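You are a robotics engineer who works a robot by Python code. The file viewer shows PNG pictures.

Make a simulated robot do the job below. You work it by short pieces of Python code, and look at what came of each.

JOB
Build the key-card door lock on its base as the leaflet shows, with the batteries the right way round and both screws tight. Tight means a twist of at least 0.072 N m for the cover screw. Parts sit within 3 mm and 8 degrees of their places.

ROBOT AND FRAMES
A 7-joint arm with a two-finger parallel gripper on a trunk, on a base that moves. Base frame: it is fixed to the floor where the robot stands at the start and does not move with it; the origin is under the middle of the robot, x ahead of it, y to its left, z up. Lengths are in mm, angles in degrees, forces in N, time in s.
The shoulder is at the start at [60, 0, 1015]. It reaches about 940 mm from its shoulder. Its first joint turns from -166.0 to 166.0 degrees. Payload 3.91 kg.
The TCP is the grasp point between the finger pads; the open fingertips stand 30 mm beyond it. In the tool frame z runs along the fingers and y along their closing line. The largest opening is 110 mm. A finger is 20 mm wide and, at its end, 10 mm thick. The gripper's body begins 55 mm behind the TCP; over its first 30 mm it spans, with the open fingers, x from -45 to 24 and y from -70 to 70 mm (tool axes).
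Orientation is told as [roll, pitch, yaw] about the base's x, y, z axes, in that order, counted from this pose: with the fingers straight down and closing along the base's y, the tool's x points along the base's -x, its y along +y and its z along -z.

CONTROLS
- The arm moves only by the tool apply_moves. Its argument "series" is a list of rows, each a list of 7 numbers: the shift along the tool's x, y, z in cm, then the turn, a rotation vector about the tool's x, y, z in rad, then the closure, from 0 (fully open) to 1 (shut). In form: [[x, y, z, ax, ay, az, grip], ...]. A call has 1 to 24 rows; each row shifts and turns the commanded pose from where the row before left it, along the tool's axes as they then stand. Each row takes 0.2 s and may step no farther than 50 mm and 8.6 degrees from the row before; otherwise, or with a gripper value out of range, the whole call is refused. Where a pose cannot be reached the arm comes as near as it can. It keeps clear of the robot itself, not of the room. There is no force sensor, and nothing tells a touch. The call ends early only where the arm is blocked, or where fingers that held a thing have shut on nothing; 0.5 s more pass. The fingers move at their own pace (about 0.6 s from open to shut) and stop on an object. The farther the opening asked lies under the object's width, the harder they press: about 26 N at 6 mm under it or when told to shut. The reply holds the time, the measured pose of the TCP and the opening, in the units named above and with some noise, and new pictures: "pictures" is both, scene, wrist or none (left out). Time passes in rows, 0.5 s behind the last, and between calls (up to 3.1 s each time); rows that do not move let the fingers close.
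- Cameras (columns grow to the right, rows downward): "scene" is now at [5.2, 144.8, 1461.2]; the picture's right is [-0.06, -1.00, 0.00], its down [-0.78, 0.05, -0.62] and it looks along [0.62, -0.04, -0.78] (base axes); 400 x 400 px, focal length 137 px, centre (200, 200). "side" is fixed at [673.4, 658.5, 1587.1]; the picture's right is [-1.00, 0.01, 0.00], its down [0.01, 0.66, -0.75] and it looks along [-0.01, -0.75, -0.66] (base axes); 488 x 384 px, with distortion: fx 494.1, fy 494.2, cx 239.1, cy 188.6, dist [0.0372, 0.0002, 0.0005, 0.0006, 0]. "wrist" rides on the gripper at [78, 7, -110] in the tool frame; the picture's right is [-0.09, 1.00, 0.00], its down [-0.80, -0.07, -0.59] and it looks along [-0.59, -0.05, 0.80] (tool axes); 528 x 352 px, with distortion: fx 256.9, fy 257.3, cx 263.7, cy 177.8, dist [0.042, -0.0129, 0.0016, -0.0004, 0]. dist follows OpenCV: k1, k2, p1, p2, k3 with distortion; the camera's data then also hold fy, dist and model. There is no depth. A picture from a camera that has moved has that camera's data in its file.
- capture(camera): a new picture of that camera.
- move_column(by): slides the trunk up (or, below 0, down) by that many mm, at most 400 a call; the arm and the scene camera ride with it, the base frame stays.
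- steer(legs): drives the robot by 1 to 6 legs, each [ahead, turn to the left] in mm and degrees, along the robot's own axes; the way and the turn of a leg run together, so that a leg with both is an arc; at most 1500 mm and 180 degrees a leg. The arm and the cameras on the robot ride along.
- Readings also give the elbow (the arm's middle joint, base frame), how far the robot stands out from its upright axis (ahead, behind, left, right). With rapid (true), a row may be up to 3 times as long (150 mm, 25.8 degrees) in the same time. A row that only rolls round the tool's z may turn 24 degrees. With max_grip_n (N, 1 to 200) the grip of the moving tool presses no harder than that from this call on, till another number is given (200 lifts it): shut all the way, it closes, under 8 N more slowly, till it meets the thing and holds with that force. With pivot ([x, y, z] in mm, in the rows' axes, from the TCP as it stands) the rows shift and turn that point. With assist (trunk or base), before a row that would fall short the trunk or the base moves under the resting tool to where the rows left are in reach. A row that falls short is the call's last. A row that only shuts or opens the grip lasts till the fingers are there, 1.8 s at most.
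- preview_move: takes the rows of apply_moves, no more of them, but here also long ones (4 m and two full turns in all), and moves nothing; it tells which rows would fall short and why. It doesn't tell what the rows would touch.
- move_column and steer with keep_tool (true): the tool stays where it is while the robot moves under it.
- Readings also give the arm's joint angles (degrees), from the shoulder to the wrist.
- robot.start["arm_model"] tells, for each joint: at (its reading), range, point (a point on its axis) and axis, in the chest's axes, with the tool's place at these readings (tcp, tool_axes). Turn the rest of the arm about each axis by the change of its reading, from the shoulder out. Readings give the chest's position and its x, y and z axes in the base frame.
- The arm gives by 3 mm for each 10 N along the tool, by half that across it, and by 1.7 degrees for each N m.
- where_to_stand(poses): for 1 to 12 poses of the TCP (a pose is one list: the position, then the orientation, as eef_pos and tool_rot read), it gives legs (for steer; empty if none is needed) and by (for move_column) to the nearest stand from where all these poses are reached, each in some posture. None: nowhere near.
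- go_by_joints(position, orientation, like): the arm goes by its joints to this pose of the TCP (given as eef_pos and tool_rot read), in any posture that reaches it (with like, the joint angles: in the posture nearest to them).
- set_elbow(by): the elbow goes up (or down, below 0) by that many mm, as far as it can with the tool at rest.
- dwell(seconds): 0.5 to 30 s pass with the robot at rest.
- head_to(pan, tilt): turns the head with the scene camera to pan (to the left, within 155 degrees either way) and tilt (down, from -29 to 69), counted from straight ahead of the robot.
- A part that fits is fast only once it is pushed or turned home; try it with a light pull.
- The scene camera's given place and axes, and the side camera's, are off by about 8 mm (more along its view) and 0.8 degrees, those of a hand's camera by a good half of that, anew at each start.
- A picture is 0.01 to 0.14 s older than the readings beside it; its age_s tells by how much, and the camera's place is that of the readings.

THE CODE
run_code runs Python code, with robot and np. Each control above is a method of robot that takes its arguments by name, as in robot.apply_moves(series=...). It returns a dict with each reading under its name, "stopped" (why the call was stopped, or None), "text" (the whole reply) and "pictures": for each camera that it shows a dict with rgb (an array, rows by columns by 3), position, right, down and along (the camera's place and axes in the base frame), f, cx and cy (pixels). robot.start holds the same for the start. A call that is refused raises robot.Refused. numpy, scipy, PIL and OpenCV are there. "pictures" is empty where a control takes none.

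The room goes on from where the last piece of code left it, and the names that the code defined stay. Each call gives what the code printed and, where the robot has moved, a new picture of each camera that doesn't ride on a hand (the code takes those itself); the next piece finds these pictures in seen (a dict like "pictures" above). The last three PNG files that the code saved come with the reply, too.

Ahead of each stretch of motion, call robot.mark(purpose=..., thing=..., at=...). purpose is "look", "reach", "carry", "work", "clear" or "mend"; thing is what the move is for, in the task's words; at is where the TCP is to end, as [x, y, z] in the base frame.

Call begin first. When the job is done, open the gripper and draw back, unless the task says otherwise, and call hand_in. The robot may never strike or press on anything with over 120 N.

Request:
begin()

```text
The code runs in /workdir/runs/start0.
time_s: 0.0
eef_pos: [279.7, -272.4, 1097.7]
tool_rot: [0.1, -0.1, 0.0]
opening: 110.0
joint angles: [-24.8, -12.7, -66.7, 115.4, -12.4, 70.1, -37.1]
elbow: [11.5, -60.1, 1386.0]
trunk travel left (down, up): [-460.0, 150.0]
robot x, y, heading: [0.4, 0.9, 0.0]
stands out: [334.0, 250.0, 258.0, 343.0]
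chest position: [-0.8, 0.3, 1014.8]
chest axes: [[1.0, 0.0, 0.0], [0.0, 1.0, 0.0], [0.0, 0.0, 1.0]]
head pan, tilt: [-3.6, 51.6]
at 0 s; pictures: scene, side
```

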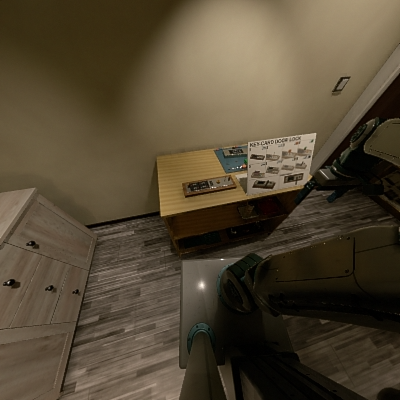

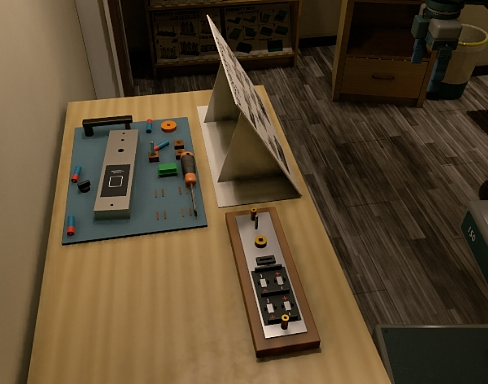

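```python
import cv2, json
from PIL import Image
print({k:v for k,v in robot.start.items() if k not in('pictures',)})
def save(p,name,s=2,box=None):
    im=p['rgb'] if isinstance(p,dict) else p
    if box: im=im[box[1]:box[3],box[0]:box[2]]
    im=cv2.resize(im,None,fx=s,fy=s,interpolation=cv2.INTER_CUBIC)
    Image.fromarray(im).save(name)
P={}
for c in ['scene','side','wrist']:
    r=robot.capture(camera=c)
    P[c]=r['pictures'][c]
    print({k:v for k,v in P[c].items() if k!='rgb'})
save(P['scene'],'a.png',8,(200,110,330,220))
save(P['side'],'b.png',4,(40,90,340,370))
save(P['wrist'],'c.png',2)
```

```text
{'stopped': None, 'text': 'time_s: 0.0\neef_pos: [279.7, -272.4, 1097.7]\ntool_rot: [0.1, -0.1, 0.0]\nopening: 110.0\njoint angles: [-24.8, -12.7, -66.7, 115.4, -12.4, 70.1, -37.1]\nelbow: [11.5, -60.1, 1386.0]\ntrunk travel left (down, up): [-460.0, 150.0]\nrobot x, y, heading: [0.4, 0.9, 0.0]\nstands out: [334.0, 250.0, 258.0, 343.0]\nchest position: [-0.8, 0.3, 1014.8]\nchest axes: [[1.0, 0.0, 0.0], [0.0, 1.0, 0.0], [0.0, 0.0, 1.0]]\nhead pan, tilt: [-3.6, 51.6]', 'time_s': 0.0, 'eef_pos': [279.7, -272.4, 1097.7], 'tool_rot': [0.1, -0.1, 0.0], 'opening': 110.0, 'joint angles': [-24.8, -12.7, -66.7, 115.4, -12.4, 70.1, -37.1], 'elbow': [11.5, -60.1, 1386.0], 'trunk travel left (down, up)': [-460.0, 150.0], 'robot x, y, heading': [0.4, 0.9, 0.0], 'stands out': [334.0, 250.0, 258.0, 343.0], 'chest position': [-0.8, 0.3, 1014.8], 'chest axes': [[1.0, 0.0, 0.0], [0.0, 1.0, 0.0], [0.0, 0.0, 1.0]], 'head pan, tilt': [-3.6, 51.6], 'arm_model': {'at': [-24.82, -12.73, -66.72, 115.4, -12.43, 70.14, -37.1], 'range': [[-164.0, 164.0], [-84.0, 118.0], [-147.0, 147.0], [2.0, 147.0], [-164.0, 164.0], [-115.0, 115.0], [-172.0, 172.0]], 'point': [[60.0, 0.0, -159.9], [60.0, 0.0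, 0.1], [37.2, -10.5, 111.3], [11.8, -60.5, 374.0], [100.9, -138.1, 370.7], [279.5, -273.1, 289.8], [279.5, -273.1, 219.8]], 'axis': [[0.0, 0.0, -1.0], [-0.4197, 0.9077, 0.0], [-0.2, -0.0925, 0.9754], [0.6474, 0.7348, 0.2024], [0.7502, -0.5673, -0.3397], [0.6032, 0.7976, -0.0001], [0.0, -0.0001, -1.0]], 'slides': [False, False, False, False, False, False, False], 'tcp': [279.5, -273.2, 84.8], 'tool_axes': [[-1.0, 0.0, 0.0], [0.0, 1.0, -0.0001], [0.0, -0.0001, -1.0]]}}
{'position': array([   5.2,  144.8, 1461.2]), 'right': array([-0.0635, -0.998 ,  0.    ]), 'down': array([-0.7826,  0.0498, -0.6206]), 'along': array([ 0.6193, -0.0394, -0.7842]), 'f': 137.2, 'cx': 200.0, 'cy': 200.0, 'age_s': 0.052}
{'position': array([ 673.4,  658.5, 1587.1]), 'right': array([-1.   ,  0.008,  0.   ]), 'down': array([ 0.0053,  0.66  , -0.7513]), 'along': array([-0.006 , -0.7512, -0.66  ]), 'f': 494.1, 'cx': 239.1, 'cy': 188.6, 'fy': 494.2, 'dist': array([0.0372, 0.0002, 0.0005, 0.0006, 0.    ]), 'model': 'radial', 'age_s': 0.05}
{'position': array([ 201.6, -265.7, 1208. ]), 'right': array([ 0.0879,  0.9961, -0.    ]), 'down': array([ 0.8017, -0.0707,  0.5935]), 'along': array([ 0.5912, -0.0521, -0.8048]), 'f': 256.9, 'cx': 263.7, 'cy': 177.8, 'fy': 257.3, 'dist': array([ 0.042 , -0.0129,  0.0016, -0.0004,  0.    ]), 'model': 'radial', 'age_s': 0.045}
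at 0 s; pictures: a.png, b.png, c.png
```

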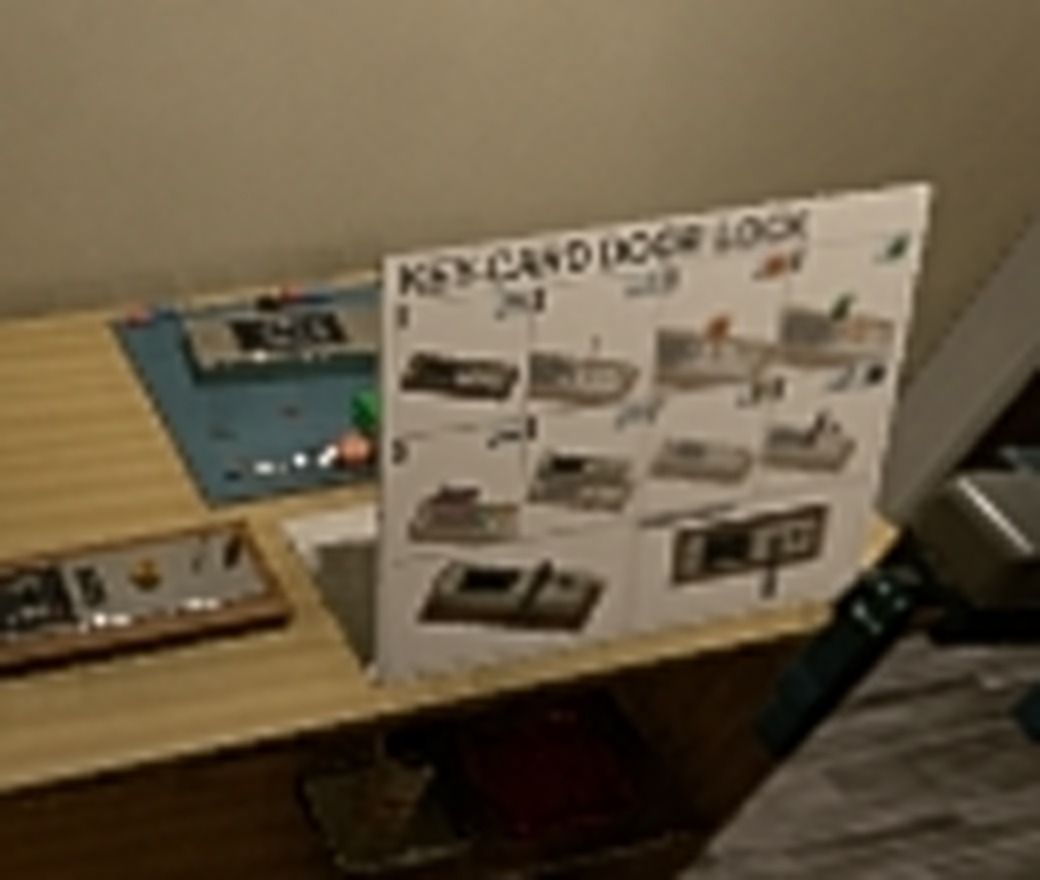

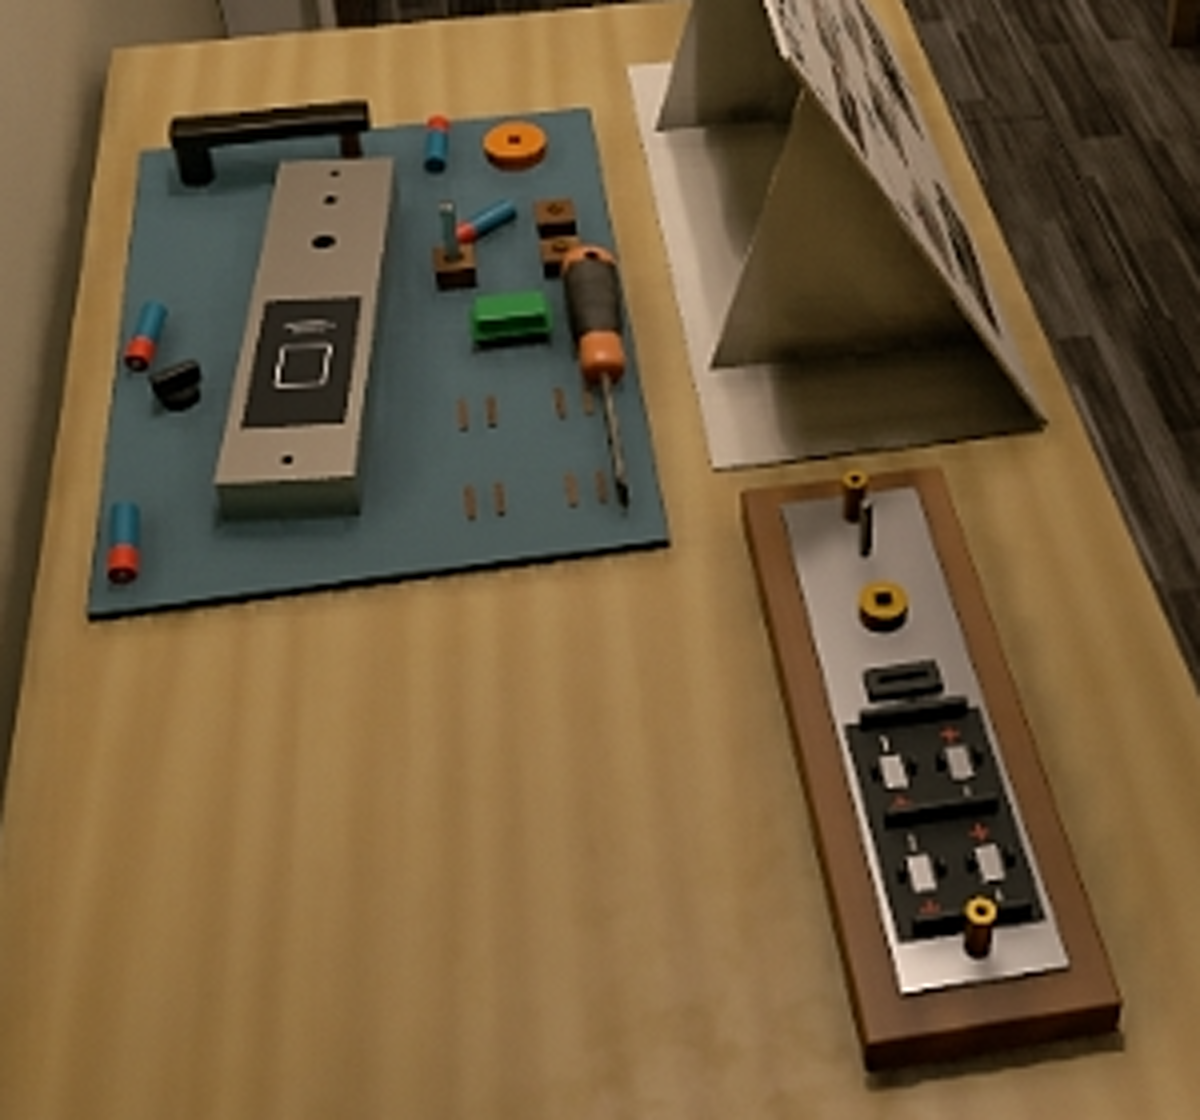

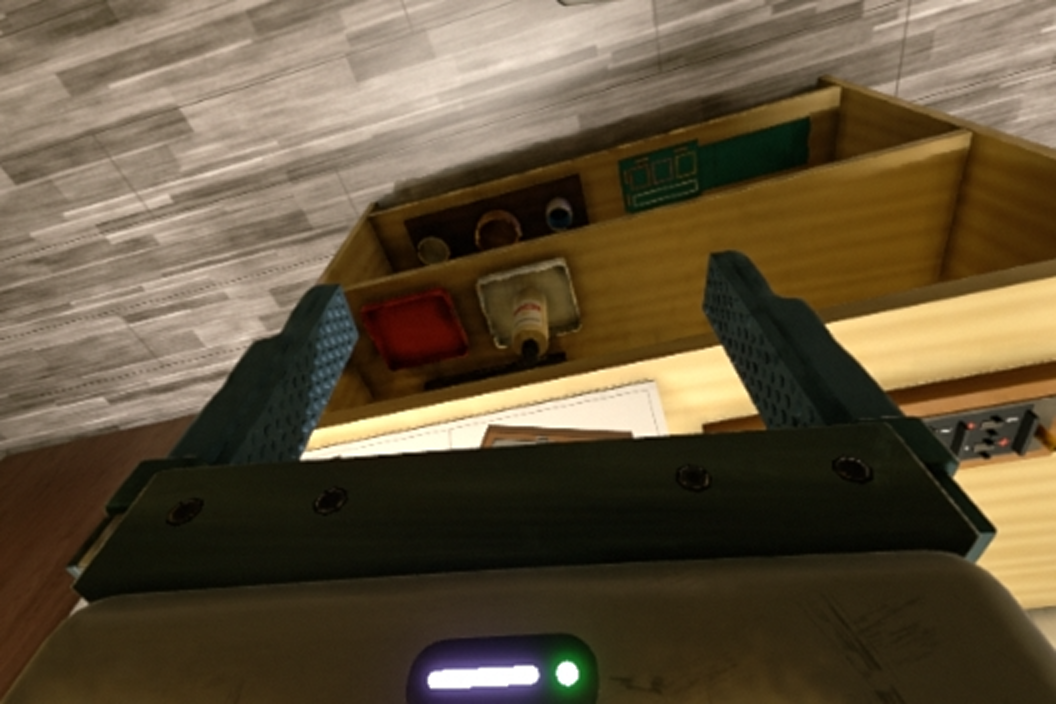

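```python
from scipy.spatial.transform import Rotation as Rot
np.set_printoptions(precision=2,suppress=True,linewidth=160)
def Kof(p): return np.array([[p['f'],0,p['cx']],[0,p.get('fy',p['f']),p['cy']],[0,0,1.]])
def Rof(p):
    M=np.array([p['right'],p['down'],p['along']]).T
    u,s,vt=np.linalg.svd(M); return u@vt
def ray(p,uv):
    d=np.array(p.get('dist',np.zeros(5)),float)
    n=cv2.undistortPoints(np.array([[uv]],float),Kof(p),d)[0,0]
    v=Rof(p)@np.array([n[0],n[1],1.]); return np.array(p['position'],float),v/np.linalg.norm(v)
def proj(p,X):
    X=np.atleast_2d(np.array(X,float)); Xc=(X-p['position'])@Rof(p)
    d=np.array(p.get('dist',np.zeros(5)),float)
    return cv2.projectPoints(Xc,np.zeros(3),np.zeros(3),Kof(p),d)[0][:,0]
def onz(p,uv,z):
    o,v=ray(p,uv); return o+v*(z-o[2])/v[2]
def tri(obs):
    A=np.zeros((3,3));b=np.zeros(3);rs=[ray(p,uv) for p,uv in obs]
    for o,v in rs:
        M=np.eye(3)-np.outer(v,v);A+=M;b+=M@o
    X=np.linalg.solve(A,b)
    return X,[round(float(np.linalg.norm(np.cross(X-o,v))),2) for o,v in rs]
S=P['side'];C=P['scene']
for n,a,b in [('mat1',(62,243),(213.3,150)),('mat2',(206.5,225.5),(225.6,172.8)),('leafBL',(301,195.5),(246.6,195.3)),('leafTL',(236,103.5),(247.3,141.6)),('leafTR',(207,15),(316,132.7)),('base',(225,212.5),(230.5,174.8)),('base2',(275,206.5),(236,185.5))]:
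    print(n,tri([(S,a),(C,b)]))
save(C,'a.png',8,(140,120,270,230))
def avg(cam,n=8):
    ps=[robot.capture(camera=cam)['pictures'][cam] for i in range(n)]
    q=dict(ps[0]); q['rgb']=np.mean([p['rgb'].astype(float) for p in ps],0).round().astype(np.uint8)
    for k in ['position','right','down','along']: q[k]=np.mean([p[k] for p in ps],0)
    return q
S0=avg('side',12)
save(S0,'b.png',7,(55,105,215,250))
save(S0,'c.png',7,(210,200,330,365))
print(robot.capture(camera='side')['text'])
```

```text
mat1 (array([1029.78,  -33.35,  828.48]), [3.98, 3.98])
mat2 (array([736.34, -82.09, 829.42]), [2.11, 2.11])
leafBL (array([ 524.57, -172.72,  830.69]), [3.49, 3.49])
leafTL (array([ 672.26, -146.21, 1090.63]), [2.3, 2.3])
leafTR (array([ 743.81, -561.95, 1090.76]), [2.83, 2.83])
base (array([ 696.85, -106.02,  844.45]), [2.17, 2.17])
base2 (array([ 588.82, -117.14,  851.27]), [1.89, 1.89])
taken
at 0 s; pictures: a.png, b.png, c.png
```

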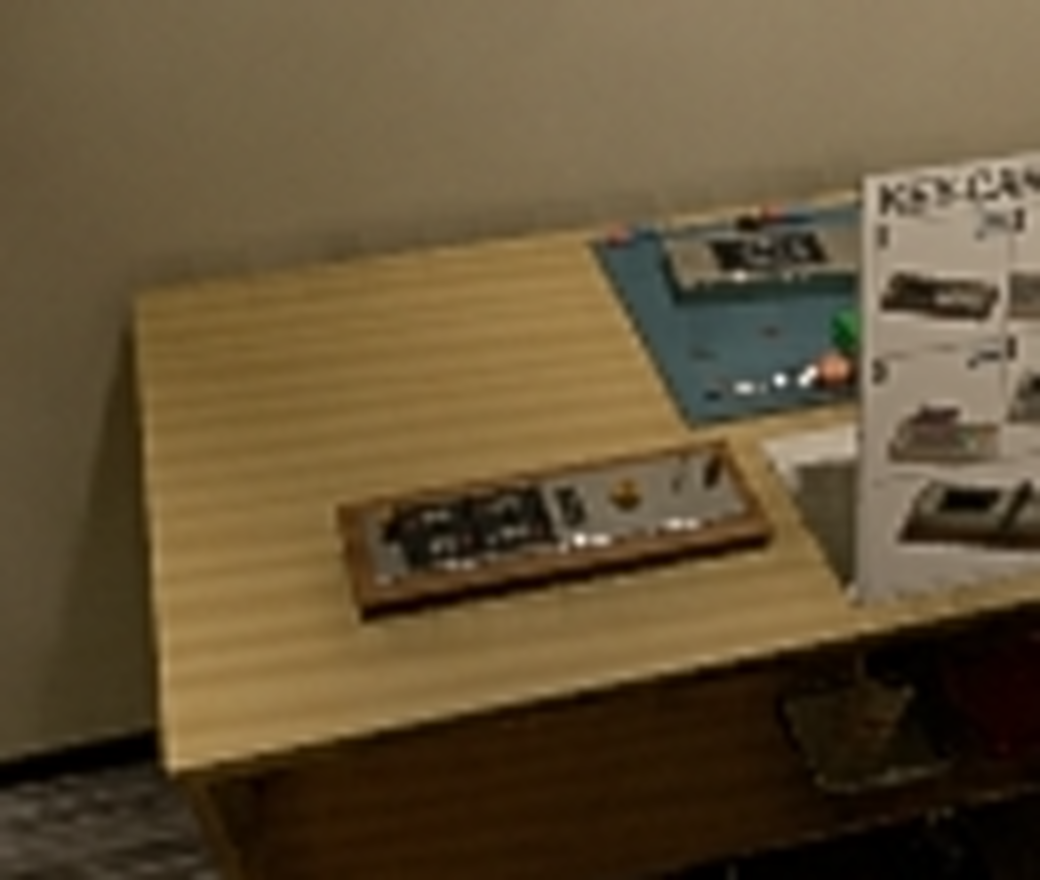

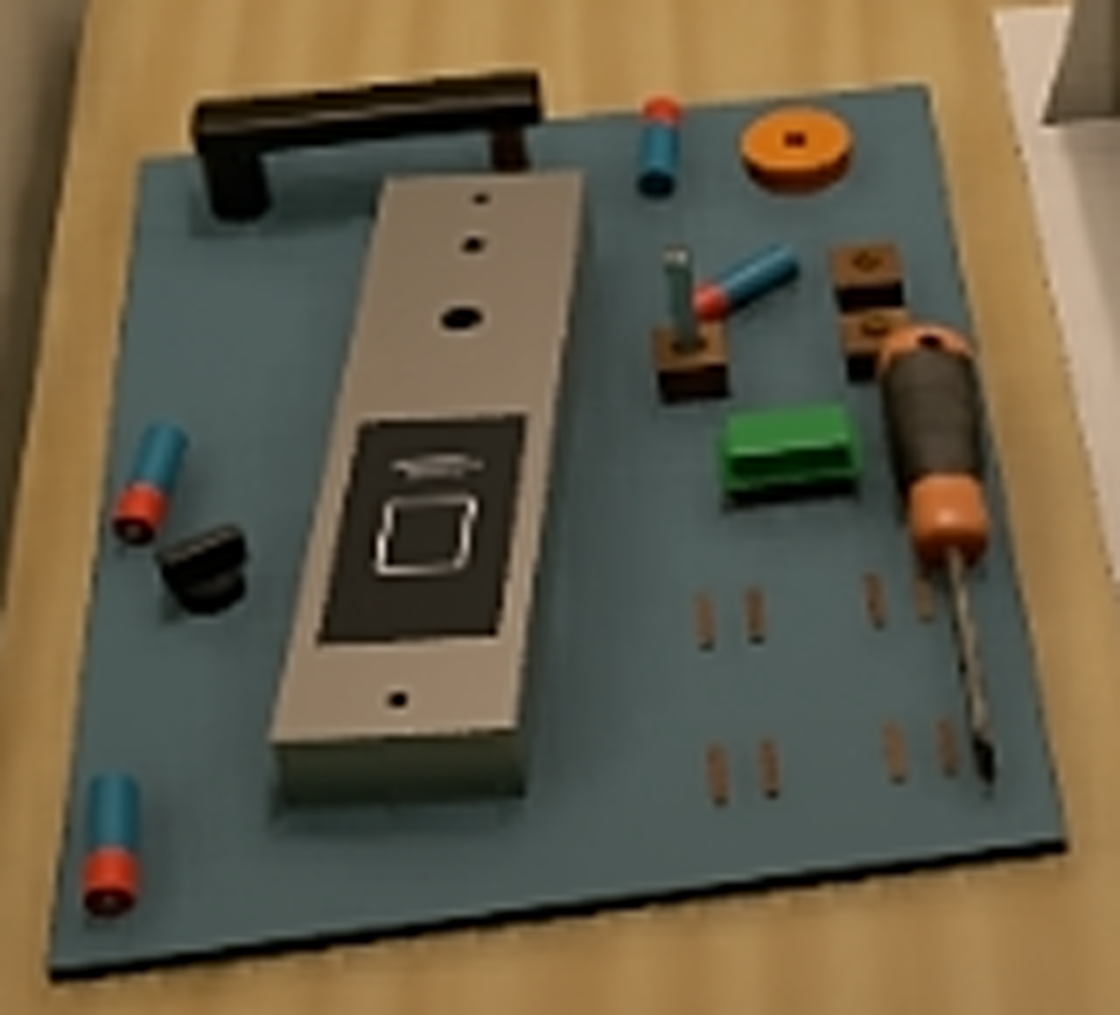

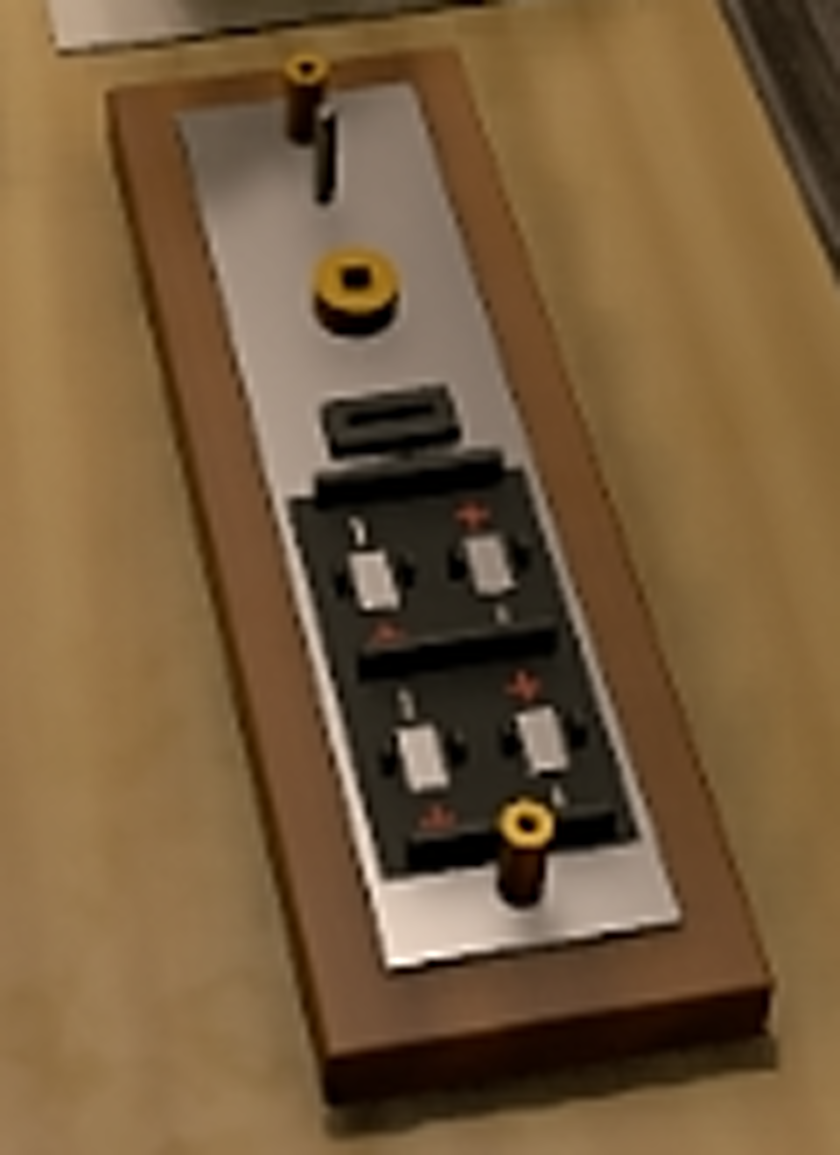

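```python
print('robot base corner',tri([(S,(375,325.5)),(C,(182,260))]))
for n,uv in [('tab far wall',(67,101)),('tab far front',(264,85)),('tab front near',(390,383)),('tab wall near',(27,383))]: print(n,onz(S,uv,827))
for n,uv in [('tab left wall',(156.5,156.5)),('tab left front',(161,216.5))]: print(n,onz(C,uv,827))
def sb(u,v): return (55+(u+.5)/7-.5,105+(v+.5)/7-.5)
for n,uv,z in [('lever hub',(232,115),870),('lever end',(535,85),870),('batA',(660,145),838),('cam',(795,140),838),('batB',(745,282),838),('spindle',(690,345),850),('scr1',(866,260),850),('scr2',(876,326),850),('pcb',(790,455),845),('batC',(152,480),838),('knob',(203,550),850),('batD',(112,840),838),('covh1',(398,699),862),('covh2',(481,198),862),('sd end',(930,340),845),('sd tip',(988,785),835),('mat3',(927,87),830),('mat4',(140,162),830)]:
    print(n,onz(S,sb(*uv),z))
def sc(u,v): return (210+(u+.5)/7-.5,200+(v+.5)/7-.5)
for n,uv,z in [('post1',(305,67),878),('post2',(527,822),878),('hub',(356,277),860),('slot',(390,413),858)]: print(n,onz(S,sc(*uv),z))
for n,uv in [('leaflet foot',(197,106)),('leaflet foot',(218,207))]: print(n,onz(S,uv,828))
for n,uv in [('shelf L',(153,79)),('shelf R',(300,67)),('cab L',(333,101)),('cab R',(425,106)),('door',(118,95))]: print(n,onz(S,uv,0))
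for n,uv in [('dresser',(97,237)),('dresser',(62,395)),('wall',(90,228)),('wall',(158,215))]: print(n,onz(C,uv,0))
save(S0,'a.png',2.5)
C0=avg('scene',8)
save((255*(C0['rgb']/255.)**0.6).astype(np.uint8),'b.png',3)
```

```text
robot base corner (array([305.02, 158.72, 700.64]), [114.68, 114.68])
tab far wall [1162.94 -595.9   827.  ]
tab far front [ 586.62 -685.54  827.  ]
tab front near [429.04 266.07 827.  ]
tab wall near [1009.05  260.61  827.  ]
tab left wall [963.45 426.83 827.  ]
tab left front [406.37 329.62 827.  ]
lever hub [1057.43 -426.54  870.  ]
lever end [ 948.78 -446.3   870.  ]
batA [ 906.82 -453.61  838.  ]
cam [ 855.47 -456.71  838.  ]
batB [ 864.55 -364.86  838.  ]
spindle [ 876.63 -311.36  850.  ]
scr1 [ 819.26 -361.57  850.  ]
scr2 [ 812.4  -321.95  850.  ]
pcb [ 836.57 -256.12  845.  ]
batC [1052.58 -252.9   838.  ]
knob [1021.45 -202.27  850.  ]
batD [1023.73  -81.94  838.  ]
covh1 [ 940.56 -117.74  862.  ]
covh2 [ 959.87 -384.14  862.  ]
sd end [ 793.58 -320.25  845.  ]
sd tip [ 761.24 -106.1   835.  ]
mat3 [ 808.81 -505.64  830.  ]
mat4 [1106.8  -454.79  830.  ]
post1 [638.32 -83.78 878.  ]
post2 [592.99 177.56 878.  ]
hub [625.44 -15.95 860.  ]
slot [618.04  32.91 858.  ]
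leaflet foot [ 784.51 -565.76  828.  ]
leaflet foot [ 714.11 -143.67  828.  ]
shelf L [ 1209.15 -2229.9      0.  ]
shelf R [  239.02 -2385.47     0.  ]
cab L [   81.94 -1950.03     0.  ]
cab R [ -455.19 -1885.54     0.  ]
door [ 1400.56 -2030.5      0.  ]
dresser [ 705.35 1255.45   -0.  ]
dresser [-371.12 1052.64    0.  ]
wall [ 824.2  1381.54    0.  ]
wall [953.91 610.5    0.  ]
at 0 s; pictures: a.png, b.png
```

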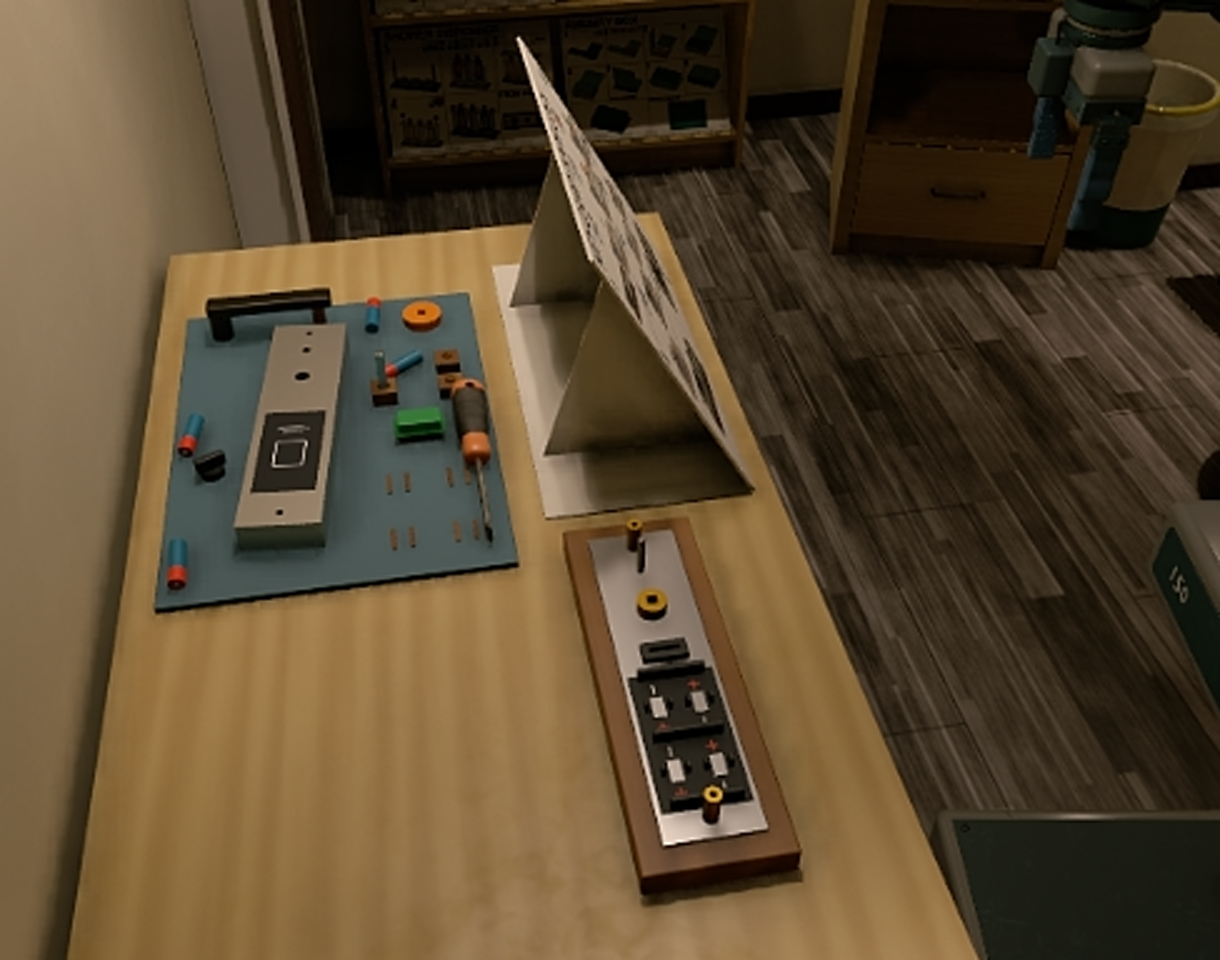

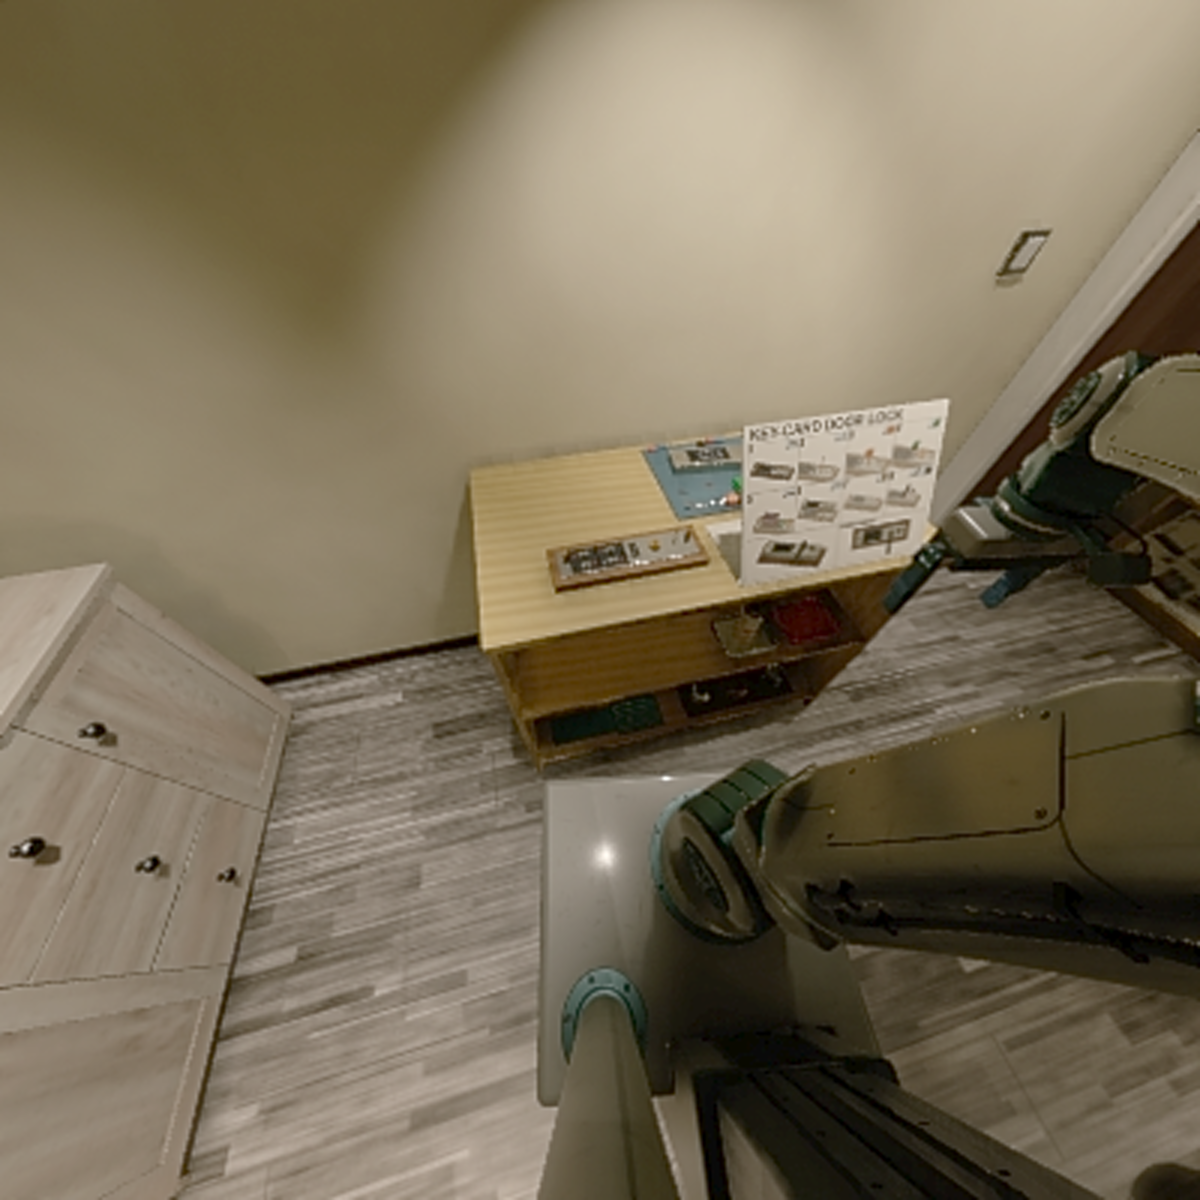

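```python
ps=[robot.capture(camera='wrist') for i in range(6)]
print(ps[0].keys())
for r in ps: print(r['pictures']['wrist']['position'],r['pictures']['wrist']['along'].tolist(),r['pictures']['wrist']['right'].tolist())
print(np.std([r['pictures']['wrist']['rgb'].astype(float) for r in ps],0).mean())
for z in (200,250,300,350,400): print(z,onz(S,(375,325.5),z))
print('chest',onz(C,(182,260),855),onz(S,(467,201),855))
W0=P['wrist']
a=np.radians(10); U=np.array([np.cos(a),np.sin(a),0]); V=np.array([-np.sin(a),np.cos(a),0]); Z=np.array([0,0,1.])
T2B=np.array([U,V,Z]).T
def tf(X): return np.array(X)@T2B
def bf(u,v,z): return T2B@np.array([u,v,z],float)
for n,w,c in [('foot L',(410,38),(180,256)),('foot R',(186,101),(268,234))]:
    X,e=tri([(W0,w),(C,c)]);print(n,tf(X),e,tf(onz(W0,w,0)),tf(onz(C,c,0)))
for w in [(156,215),(360,172),(527,139)]: print('top edge',tf(onz(W0,w,827)))
print(robot.where_to_stand(poses=[[1052,-253,863,0,0,90]]))
print(robot.where_to_stand(poses=[[1021,-202,870,0,0,0]]))
print(robot.where_to_stand(poses=[[950,-250,880,0,0,90],[593,177,900,0,0,0]]))
import time
```

```text
dict_keys(['stopped', 'text', 'taken', 'pictures'])
[ 201.6 -265.7 1208. ] [0.5912, -0.0521, -0.8048] [0.0879, 0.9961, -0.0]
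[ 201.6 -265.7 1208. ] [0.5912, -0.0521, -0.8048] [0.0879, 0.9961, -0.0]
[ 201.6 -265.7 1208. ] [0.5912, -0.0521, -0.8048] [0.0879, 0.9961, -0.0]
[ 201.6 -265.7 1208. ] [0.5912, -0.0521, -0.8048] [0.0879, 0.9961, -0.0]
[ 201.6 -265.7 1208. ] [0.5912, -0.0521, -0.8048] [0.0879, 0.9961, -0.0]
[ 201.6 -265.7 1208. ] [0.5912, -0.0521, -0.8048] [0.0879, 0.9961, -0.0]
2.781056550772603
200 [ 228.84 -249.5   200.  ]
250 [ 244.86 -216.77  250.  ]
300 [ 260.89 -184.04  300.  ]
350 [ 276.91 -151.31  350.  ]
400 [ 292.94 -118.58  400.  ]
chest [169.1  209.87 855.  ] [ 173.76 -130.34  855.  ]
foot L [484.16 240.67   0.19] [5.52, 5.52] [478.55 239.38   0.  ] [489.97 241.42   0.  ]
foot R [ 486.25 -767.01   -1.82] [7.62, 7.62] [ 478.04 -767.26   -0.  ] [ 493.45 -765.24    0.  ]
top edge [ 457.5  -606.43  827.  ]
top edge [ 456.15 -198.47  827.  ]
top edge [458.27  61.84 827.  ]
{'stopped': None, 'text': 'legs: None\nby: None', 'legs': None, 'by': None, 'pictures': {}}
{'stopped': None, 'text': 'legs: None\nby: None', 'legs': None, 'by': None, 'pictures': {}}
{'stopped': None, 'text': 'legs: [[0.0, -53.1], [375.0, 0.0], [0.0, 53.1]]\nby: 0.0', 'legs': [[0.0, -53.1], [375.0, 0.0], [0.0, 53.1]], 'by': 0.0, 'pictures': {}}
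at 0 s; pictures: scene, side
```

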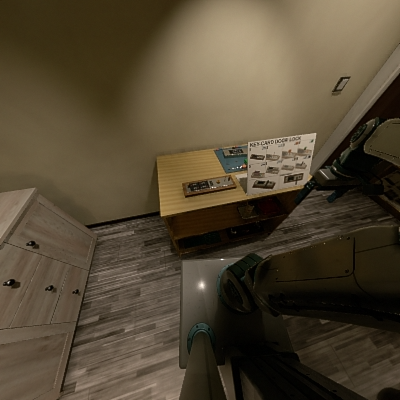

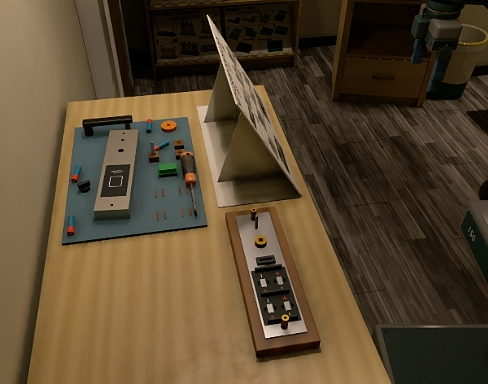

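```python
from scipy.spatial.transform import Slerp
R0=np.diag([-1.,1,-1])
def Rrpy(rpy): return Rot.from_euler('xyz',rpy,degrees=True).as_matrix()@R0
def rpy(R): return Rot.from_matrix(R@R0).as_euler('xyz',degrees=True)
def Rax(ax,deg): ax=np.array(ax,float); return Rot.from_rotvec(ax/np.linalg.norm(ax)*np.radians(deg)).as_matrix()
def ang(Ra,Rb): return np.degrees(Rot.from_matrix(Ra.T@Rb).magnitude())
AM=robot.start['arm_model']
AX=np.array(AM['axis']);AX/=np.linalg.norm(AX,axis=1)[:,None];PT=np.array(AM['point']);Q0=np.array(AM['at'])
def fk(q):
    R=np.eye(3);t=np.zeros(3);pts=[];axs=[]
    for i in range(7):
        pts.append(R@PT[i]+t);axs.append(R@AX[i])
        Ri=Rax(AX[i],q[i]-Q0[i]); t=t+R@(PT[i]-Ri@PT[i]); R=R@Ri
    return R@np.array(AM['tcp'])+t, R@np.array(AM['tool_axes']).T, np.array(pts), np.array(axs)
class St: pass
st=St(); st.p=np.array(robot.start['eef_pos']); st.R=Rrpy([0,0,0]); st.g=0.; st.last=robot.start; LOG=[]
def gof(mm): return float(np.clip(1-mm/110.,0,1))
def plan(wps,step=40,astep=7.5,blend=30,p0=None,R_0=None,g0=None,ease=True):
    """wps: list of (p,R or None,opening mm or None[,step]); corners are rounded"""
    p=st.p if p0 is None else p0; R=st.R if R_0 is None else R_0; g=st.g if g0 is None else g0
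    Ps=[np.array(p,float)];Rs=[R];Gs=[g];Ts=[0.]
    for w in wps:
        q=Ps[-1] if w[0] is None else np.array(w[0],float); Rq=Rs[-1] if w[1] is None else w[1]; gq=Gs[-1] if w[2] is None else gof(w[2])
        s=w[3] if len(w)>3 else step
        Ts.append(Ts[-1]+max(np.linalg.norm(q-Ps[-1])/s,ang(Rs[-1],Rq)/astep,0.05));Ps.append(q);Rs.append(Rq);Gs.append(gq)
    Ps=np.array(Ps);Ts=np.array(Ts);sl=Slerp(Ts,Rot.from_matrix(Rs))
    lin=lambda t:np.array([np.interp(t,Ts,Ps[:,k]) for k in range(3)])
    def pos(t):
        for i in range(1,len(Ts)-1):
            la=np.linalg.norm(Ps[i]-Ps[i-1]);lb=np.linalg.norm(Ps[i+1]-Ps[i])
            if la<1e-6 or lb<1e-6 or blend<=0: continue
            b=min(blend,la/2,lb/2); ta=Ts[i]-(Ts[i]-Ts[i-1])*b/la; tb=Ts[i]+(Ts[i+1]-Ts[i])*b/lb
            if ta<t<tb:
                s=(t-ta)/(Ts[i]-ta)/2 if t<Ts[i] else .5+(t-Ts[i])/(tb-Ts[i])/2
                return (1-s)**2*lin(ta)+2*s*(1-s)*Ps[i]+s*s*lin(tb)
        return lin(t)
    n=int(np.ceil(Ts[-1]-1e-6)); ts=list(np.linspace(0,Ts[-1],n+1)[1:])
    if ease and n>=3:
        w=np.array([.5]+[1]*(n-1)+[.5]); ts=list(np.cumsum(w)/w.sum()*Ts[-1])
    ts[-1]=Ts[-1]
    return [(pos(t),sl(t).as_matrix(),float(np.interp(t,Ts,Gs))) for t in ts]
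def rows_of(poses):
    p,R=st.p,st.R;rows=[]
    for q,Rq,g in poses:
        rows.append([*map(float,R.T@(q-p)/10),*map(float,Rot.from_matrix(R.T@Rq).as_rotvec()),g]);p,R=q,Rq
    return rows
def report(r):
    e=np.array(r['eef_pos'])
    print('t',r['time_s'],'uvz',tf(e),'err',tf(e-st.p),'rot',r['tool_rot'],'aerr %.2f'%ang(st.R,Rrpy(r['tool_rot'])),'open',r['opening'],'q',r['joint angles'],'elb',tf(r['elbow']).round(),'chest',tf(r['chest position']),'STOP' if r['stopped'] else '',r['stopped'] or '')
def run(poses,quiet=False,**kw):
    k=int(np.ceil(len(poses)/24)); n=int(np.ceil(len(poses)/k))
    for i in range(0,len(poses),n):
        ch=poses[i:i+n]
        r=robot.apply_moves(series=rows_of(ch),pictures='none',**kw)
        st.p,st.R,st.g=ch[-1]; st.last=r; LOG.append((st.p,st.R,st.g,{k:v for k,v in r.items() if k!='pictures'}))
        if r['stopped']: print(r['text']); report(r); raise RuntimeError('stopped')
    if not quiet: report(r)
    return r
def go(*wps,step=40,astep=7.5,blend=30,**kw): return run(plan(wps,step,astep,blend),**kw)
def prev(*wps):
    ps=[];R=st.R
    for w in wps:
        R=R if w[1] is None else w[1]; ps.append((np.array(w[0],float),R,st.g))
    print(robot.preview_move(series=rows_of(ps))['text'])
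W={}
def snap(name,n=8):
    q=avg('wrist',n); q['cp']=st.p.copy(); q['cR']=st.R.copy(); q['mp']=np.array(st.last['eef_pos']); q['mR']=Rrpy(st.last['tool_rot']); q['rd']={k:v for k,v in st.last.items() if k!='pictures'}; W[name]=q; return q
Rl=Rrpy([0,-40,10])
prev((bf(392,-455,1092),Rl))
```

```text
every row is in reach
at 0 s; pictures: scene, side
```

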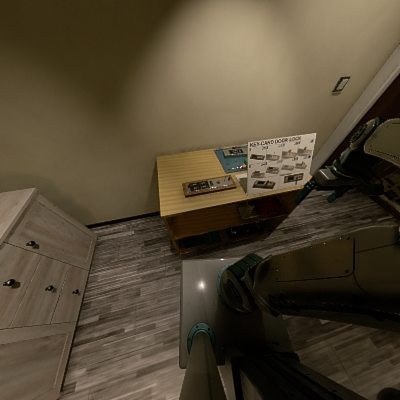

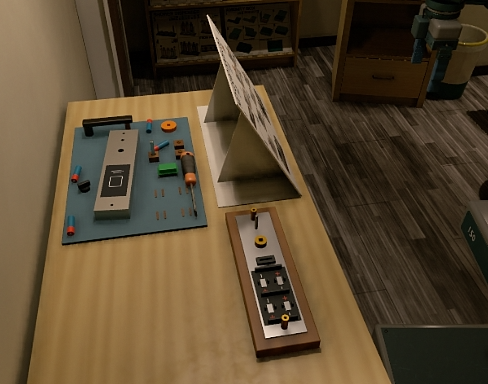

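```python
_R=Rrpy(robot.start['tool_rot'])
CT=_R.T@(W0['position']-np.array(robot.start['eef_pos'])); CR=_R.T@Rof(W0); print(CT,CR.T.tolist())
CT=np.array([78.,7,-110]); CR=R0.T@Rof(W0)
def vcam(p,R):
    q={k:W0[k] for k in('f','fy','cx','cy','dist')}; M=R@CR
    q.update(position=p+R@CT,right=M[:,0],down=M[:,1],along=M[:,2]); return q
Rl=Rrpy([0,-47,13]); pl=bf(425,-462,1100)
LF=[bf(487,-261,831),bf(637,-261,1091),bf(637,-683,1091),bf(487,-683,831)]
print(proj(vcam(pl,Rl),LF))
robot.mark(purpose='look',thing='leaflet',at=list(pl))
go((pl,Rl,110))
q=snap('leaf1'); print(q['position'],vcam(pl,Rl)['position'],vcam(q['mp'],q['mR'])['position'])
save(q['rgb'][::-1,::-1],'a.png',3)
```

```text
[  77.91    6.89 -110.42] [[-0.08786375781910465, 0.9961307322987112, 0.001877293780749303], [-0.8027473313699992, -0.0696902519244475, -0.5922330544346983], [-0.5898107171290219, -0.053542814240013024, 0.8057645344658751]]
[[ 476.05 -139.75]
 [ 414.86  178.28]
 [  98.35  198.91]
 [ -11.2  -107.81]]
t 2.2 uvz [ 424.26 -461.18 1099.6 ] err [-0.74  0.82 -0.4 ] rot [0.1, -47.0, 12.8] aerr 0.14 open 110.0 q [-76.9, -42.7, -104.3, 93.7, -4.8, 42.5, -54.2] elb [ -10. -269. 1290.] chest [  -0.83    0.45 1014.8 ]  
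[ 365.9 -405.3 1118.7] [ 366.97 -404.42 1117.97] [ 366.06 -403.47 1117.58]
at 2 s; pictures: scene, side, a.png
```

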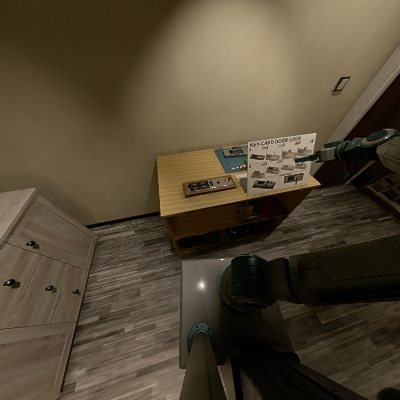

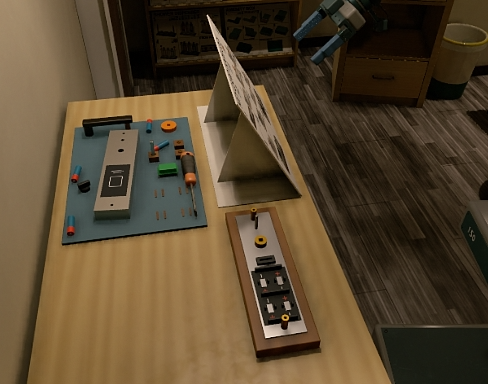

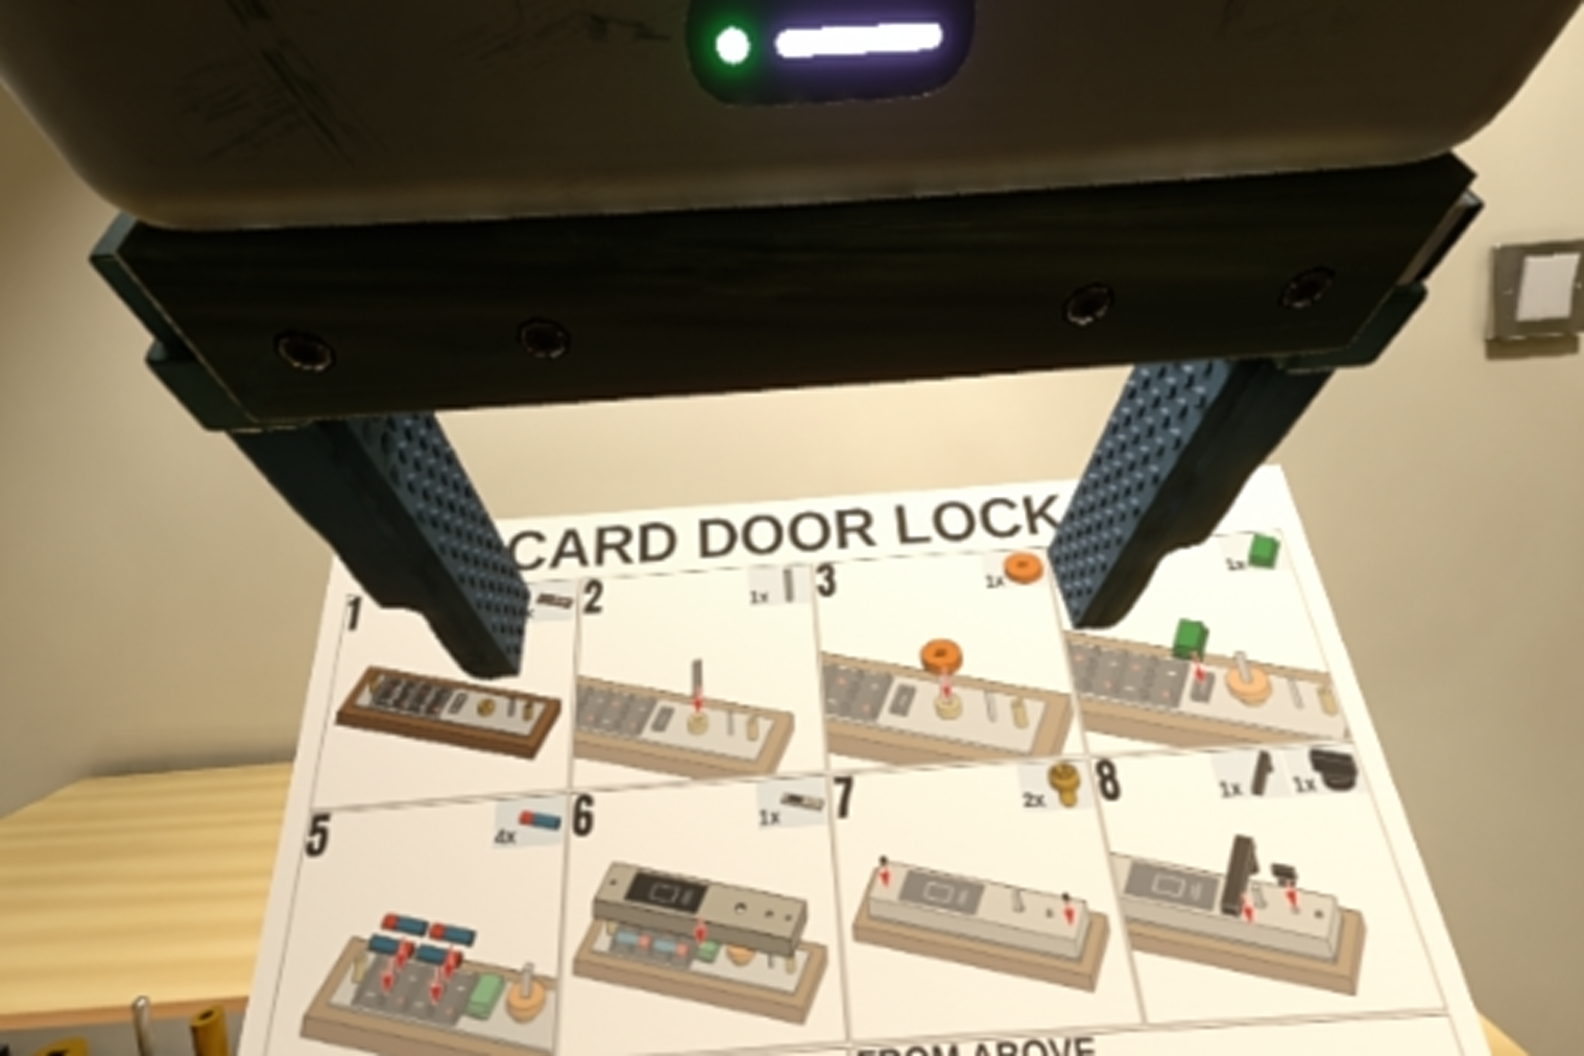

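```python
q=snap('leaf1',24); im=q['rgb'][::-1,::-1]
save(im,'a.png',8,(270,170,470,265))
save(im,'b.png',8,(275,240,485,345))
save(im,'c.png',8,(90,255,290,352))
```

```text
at 2 s; pictures: a.png, b.png, c.png
```

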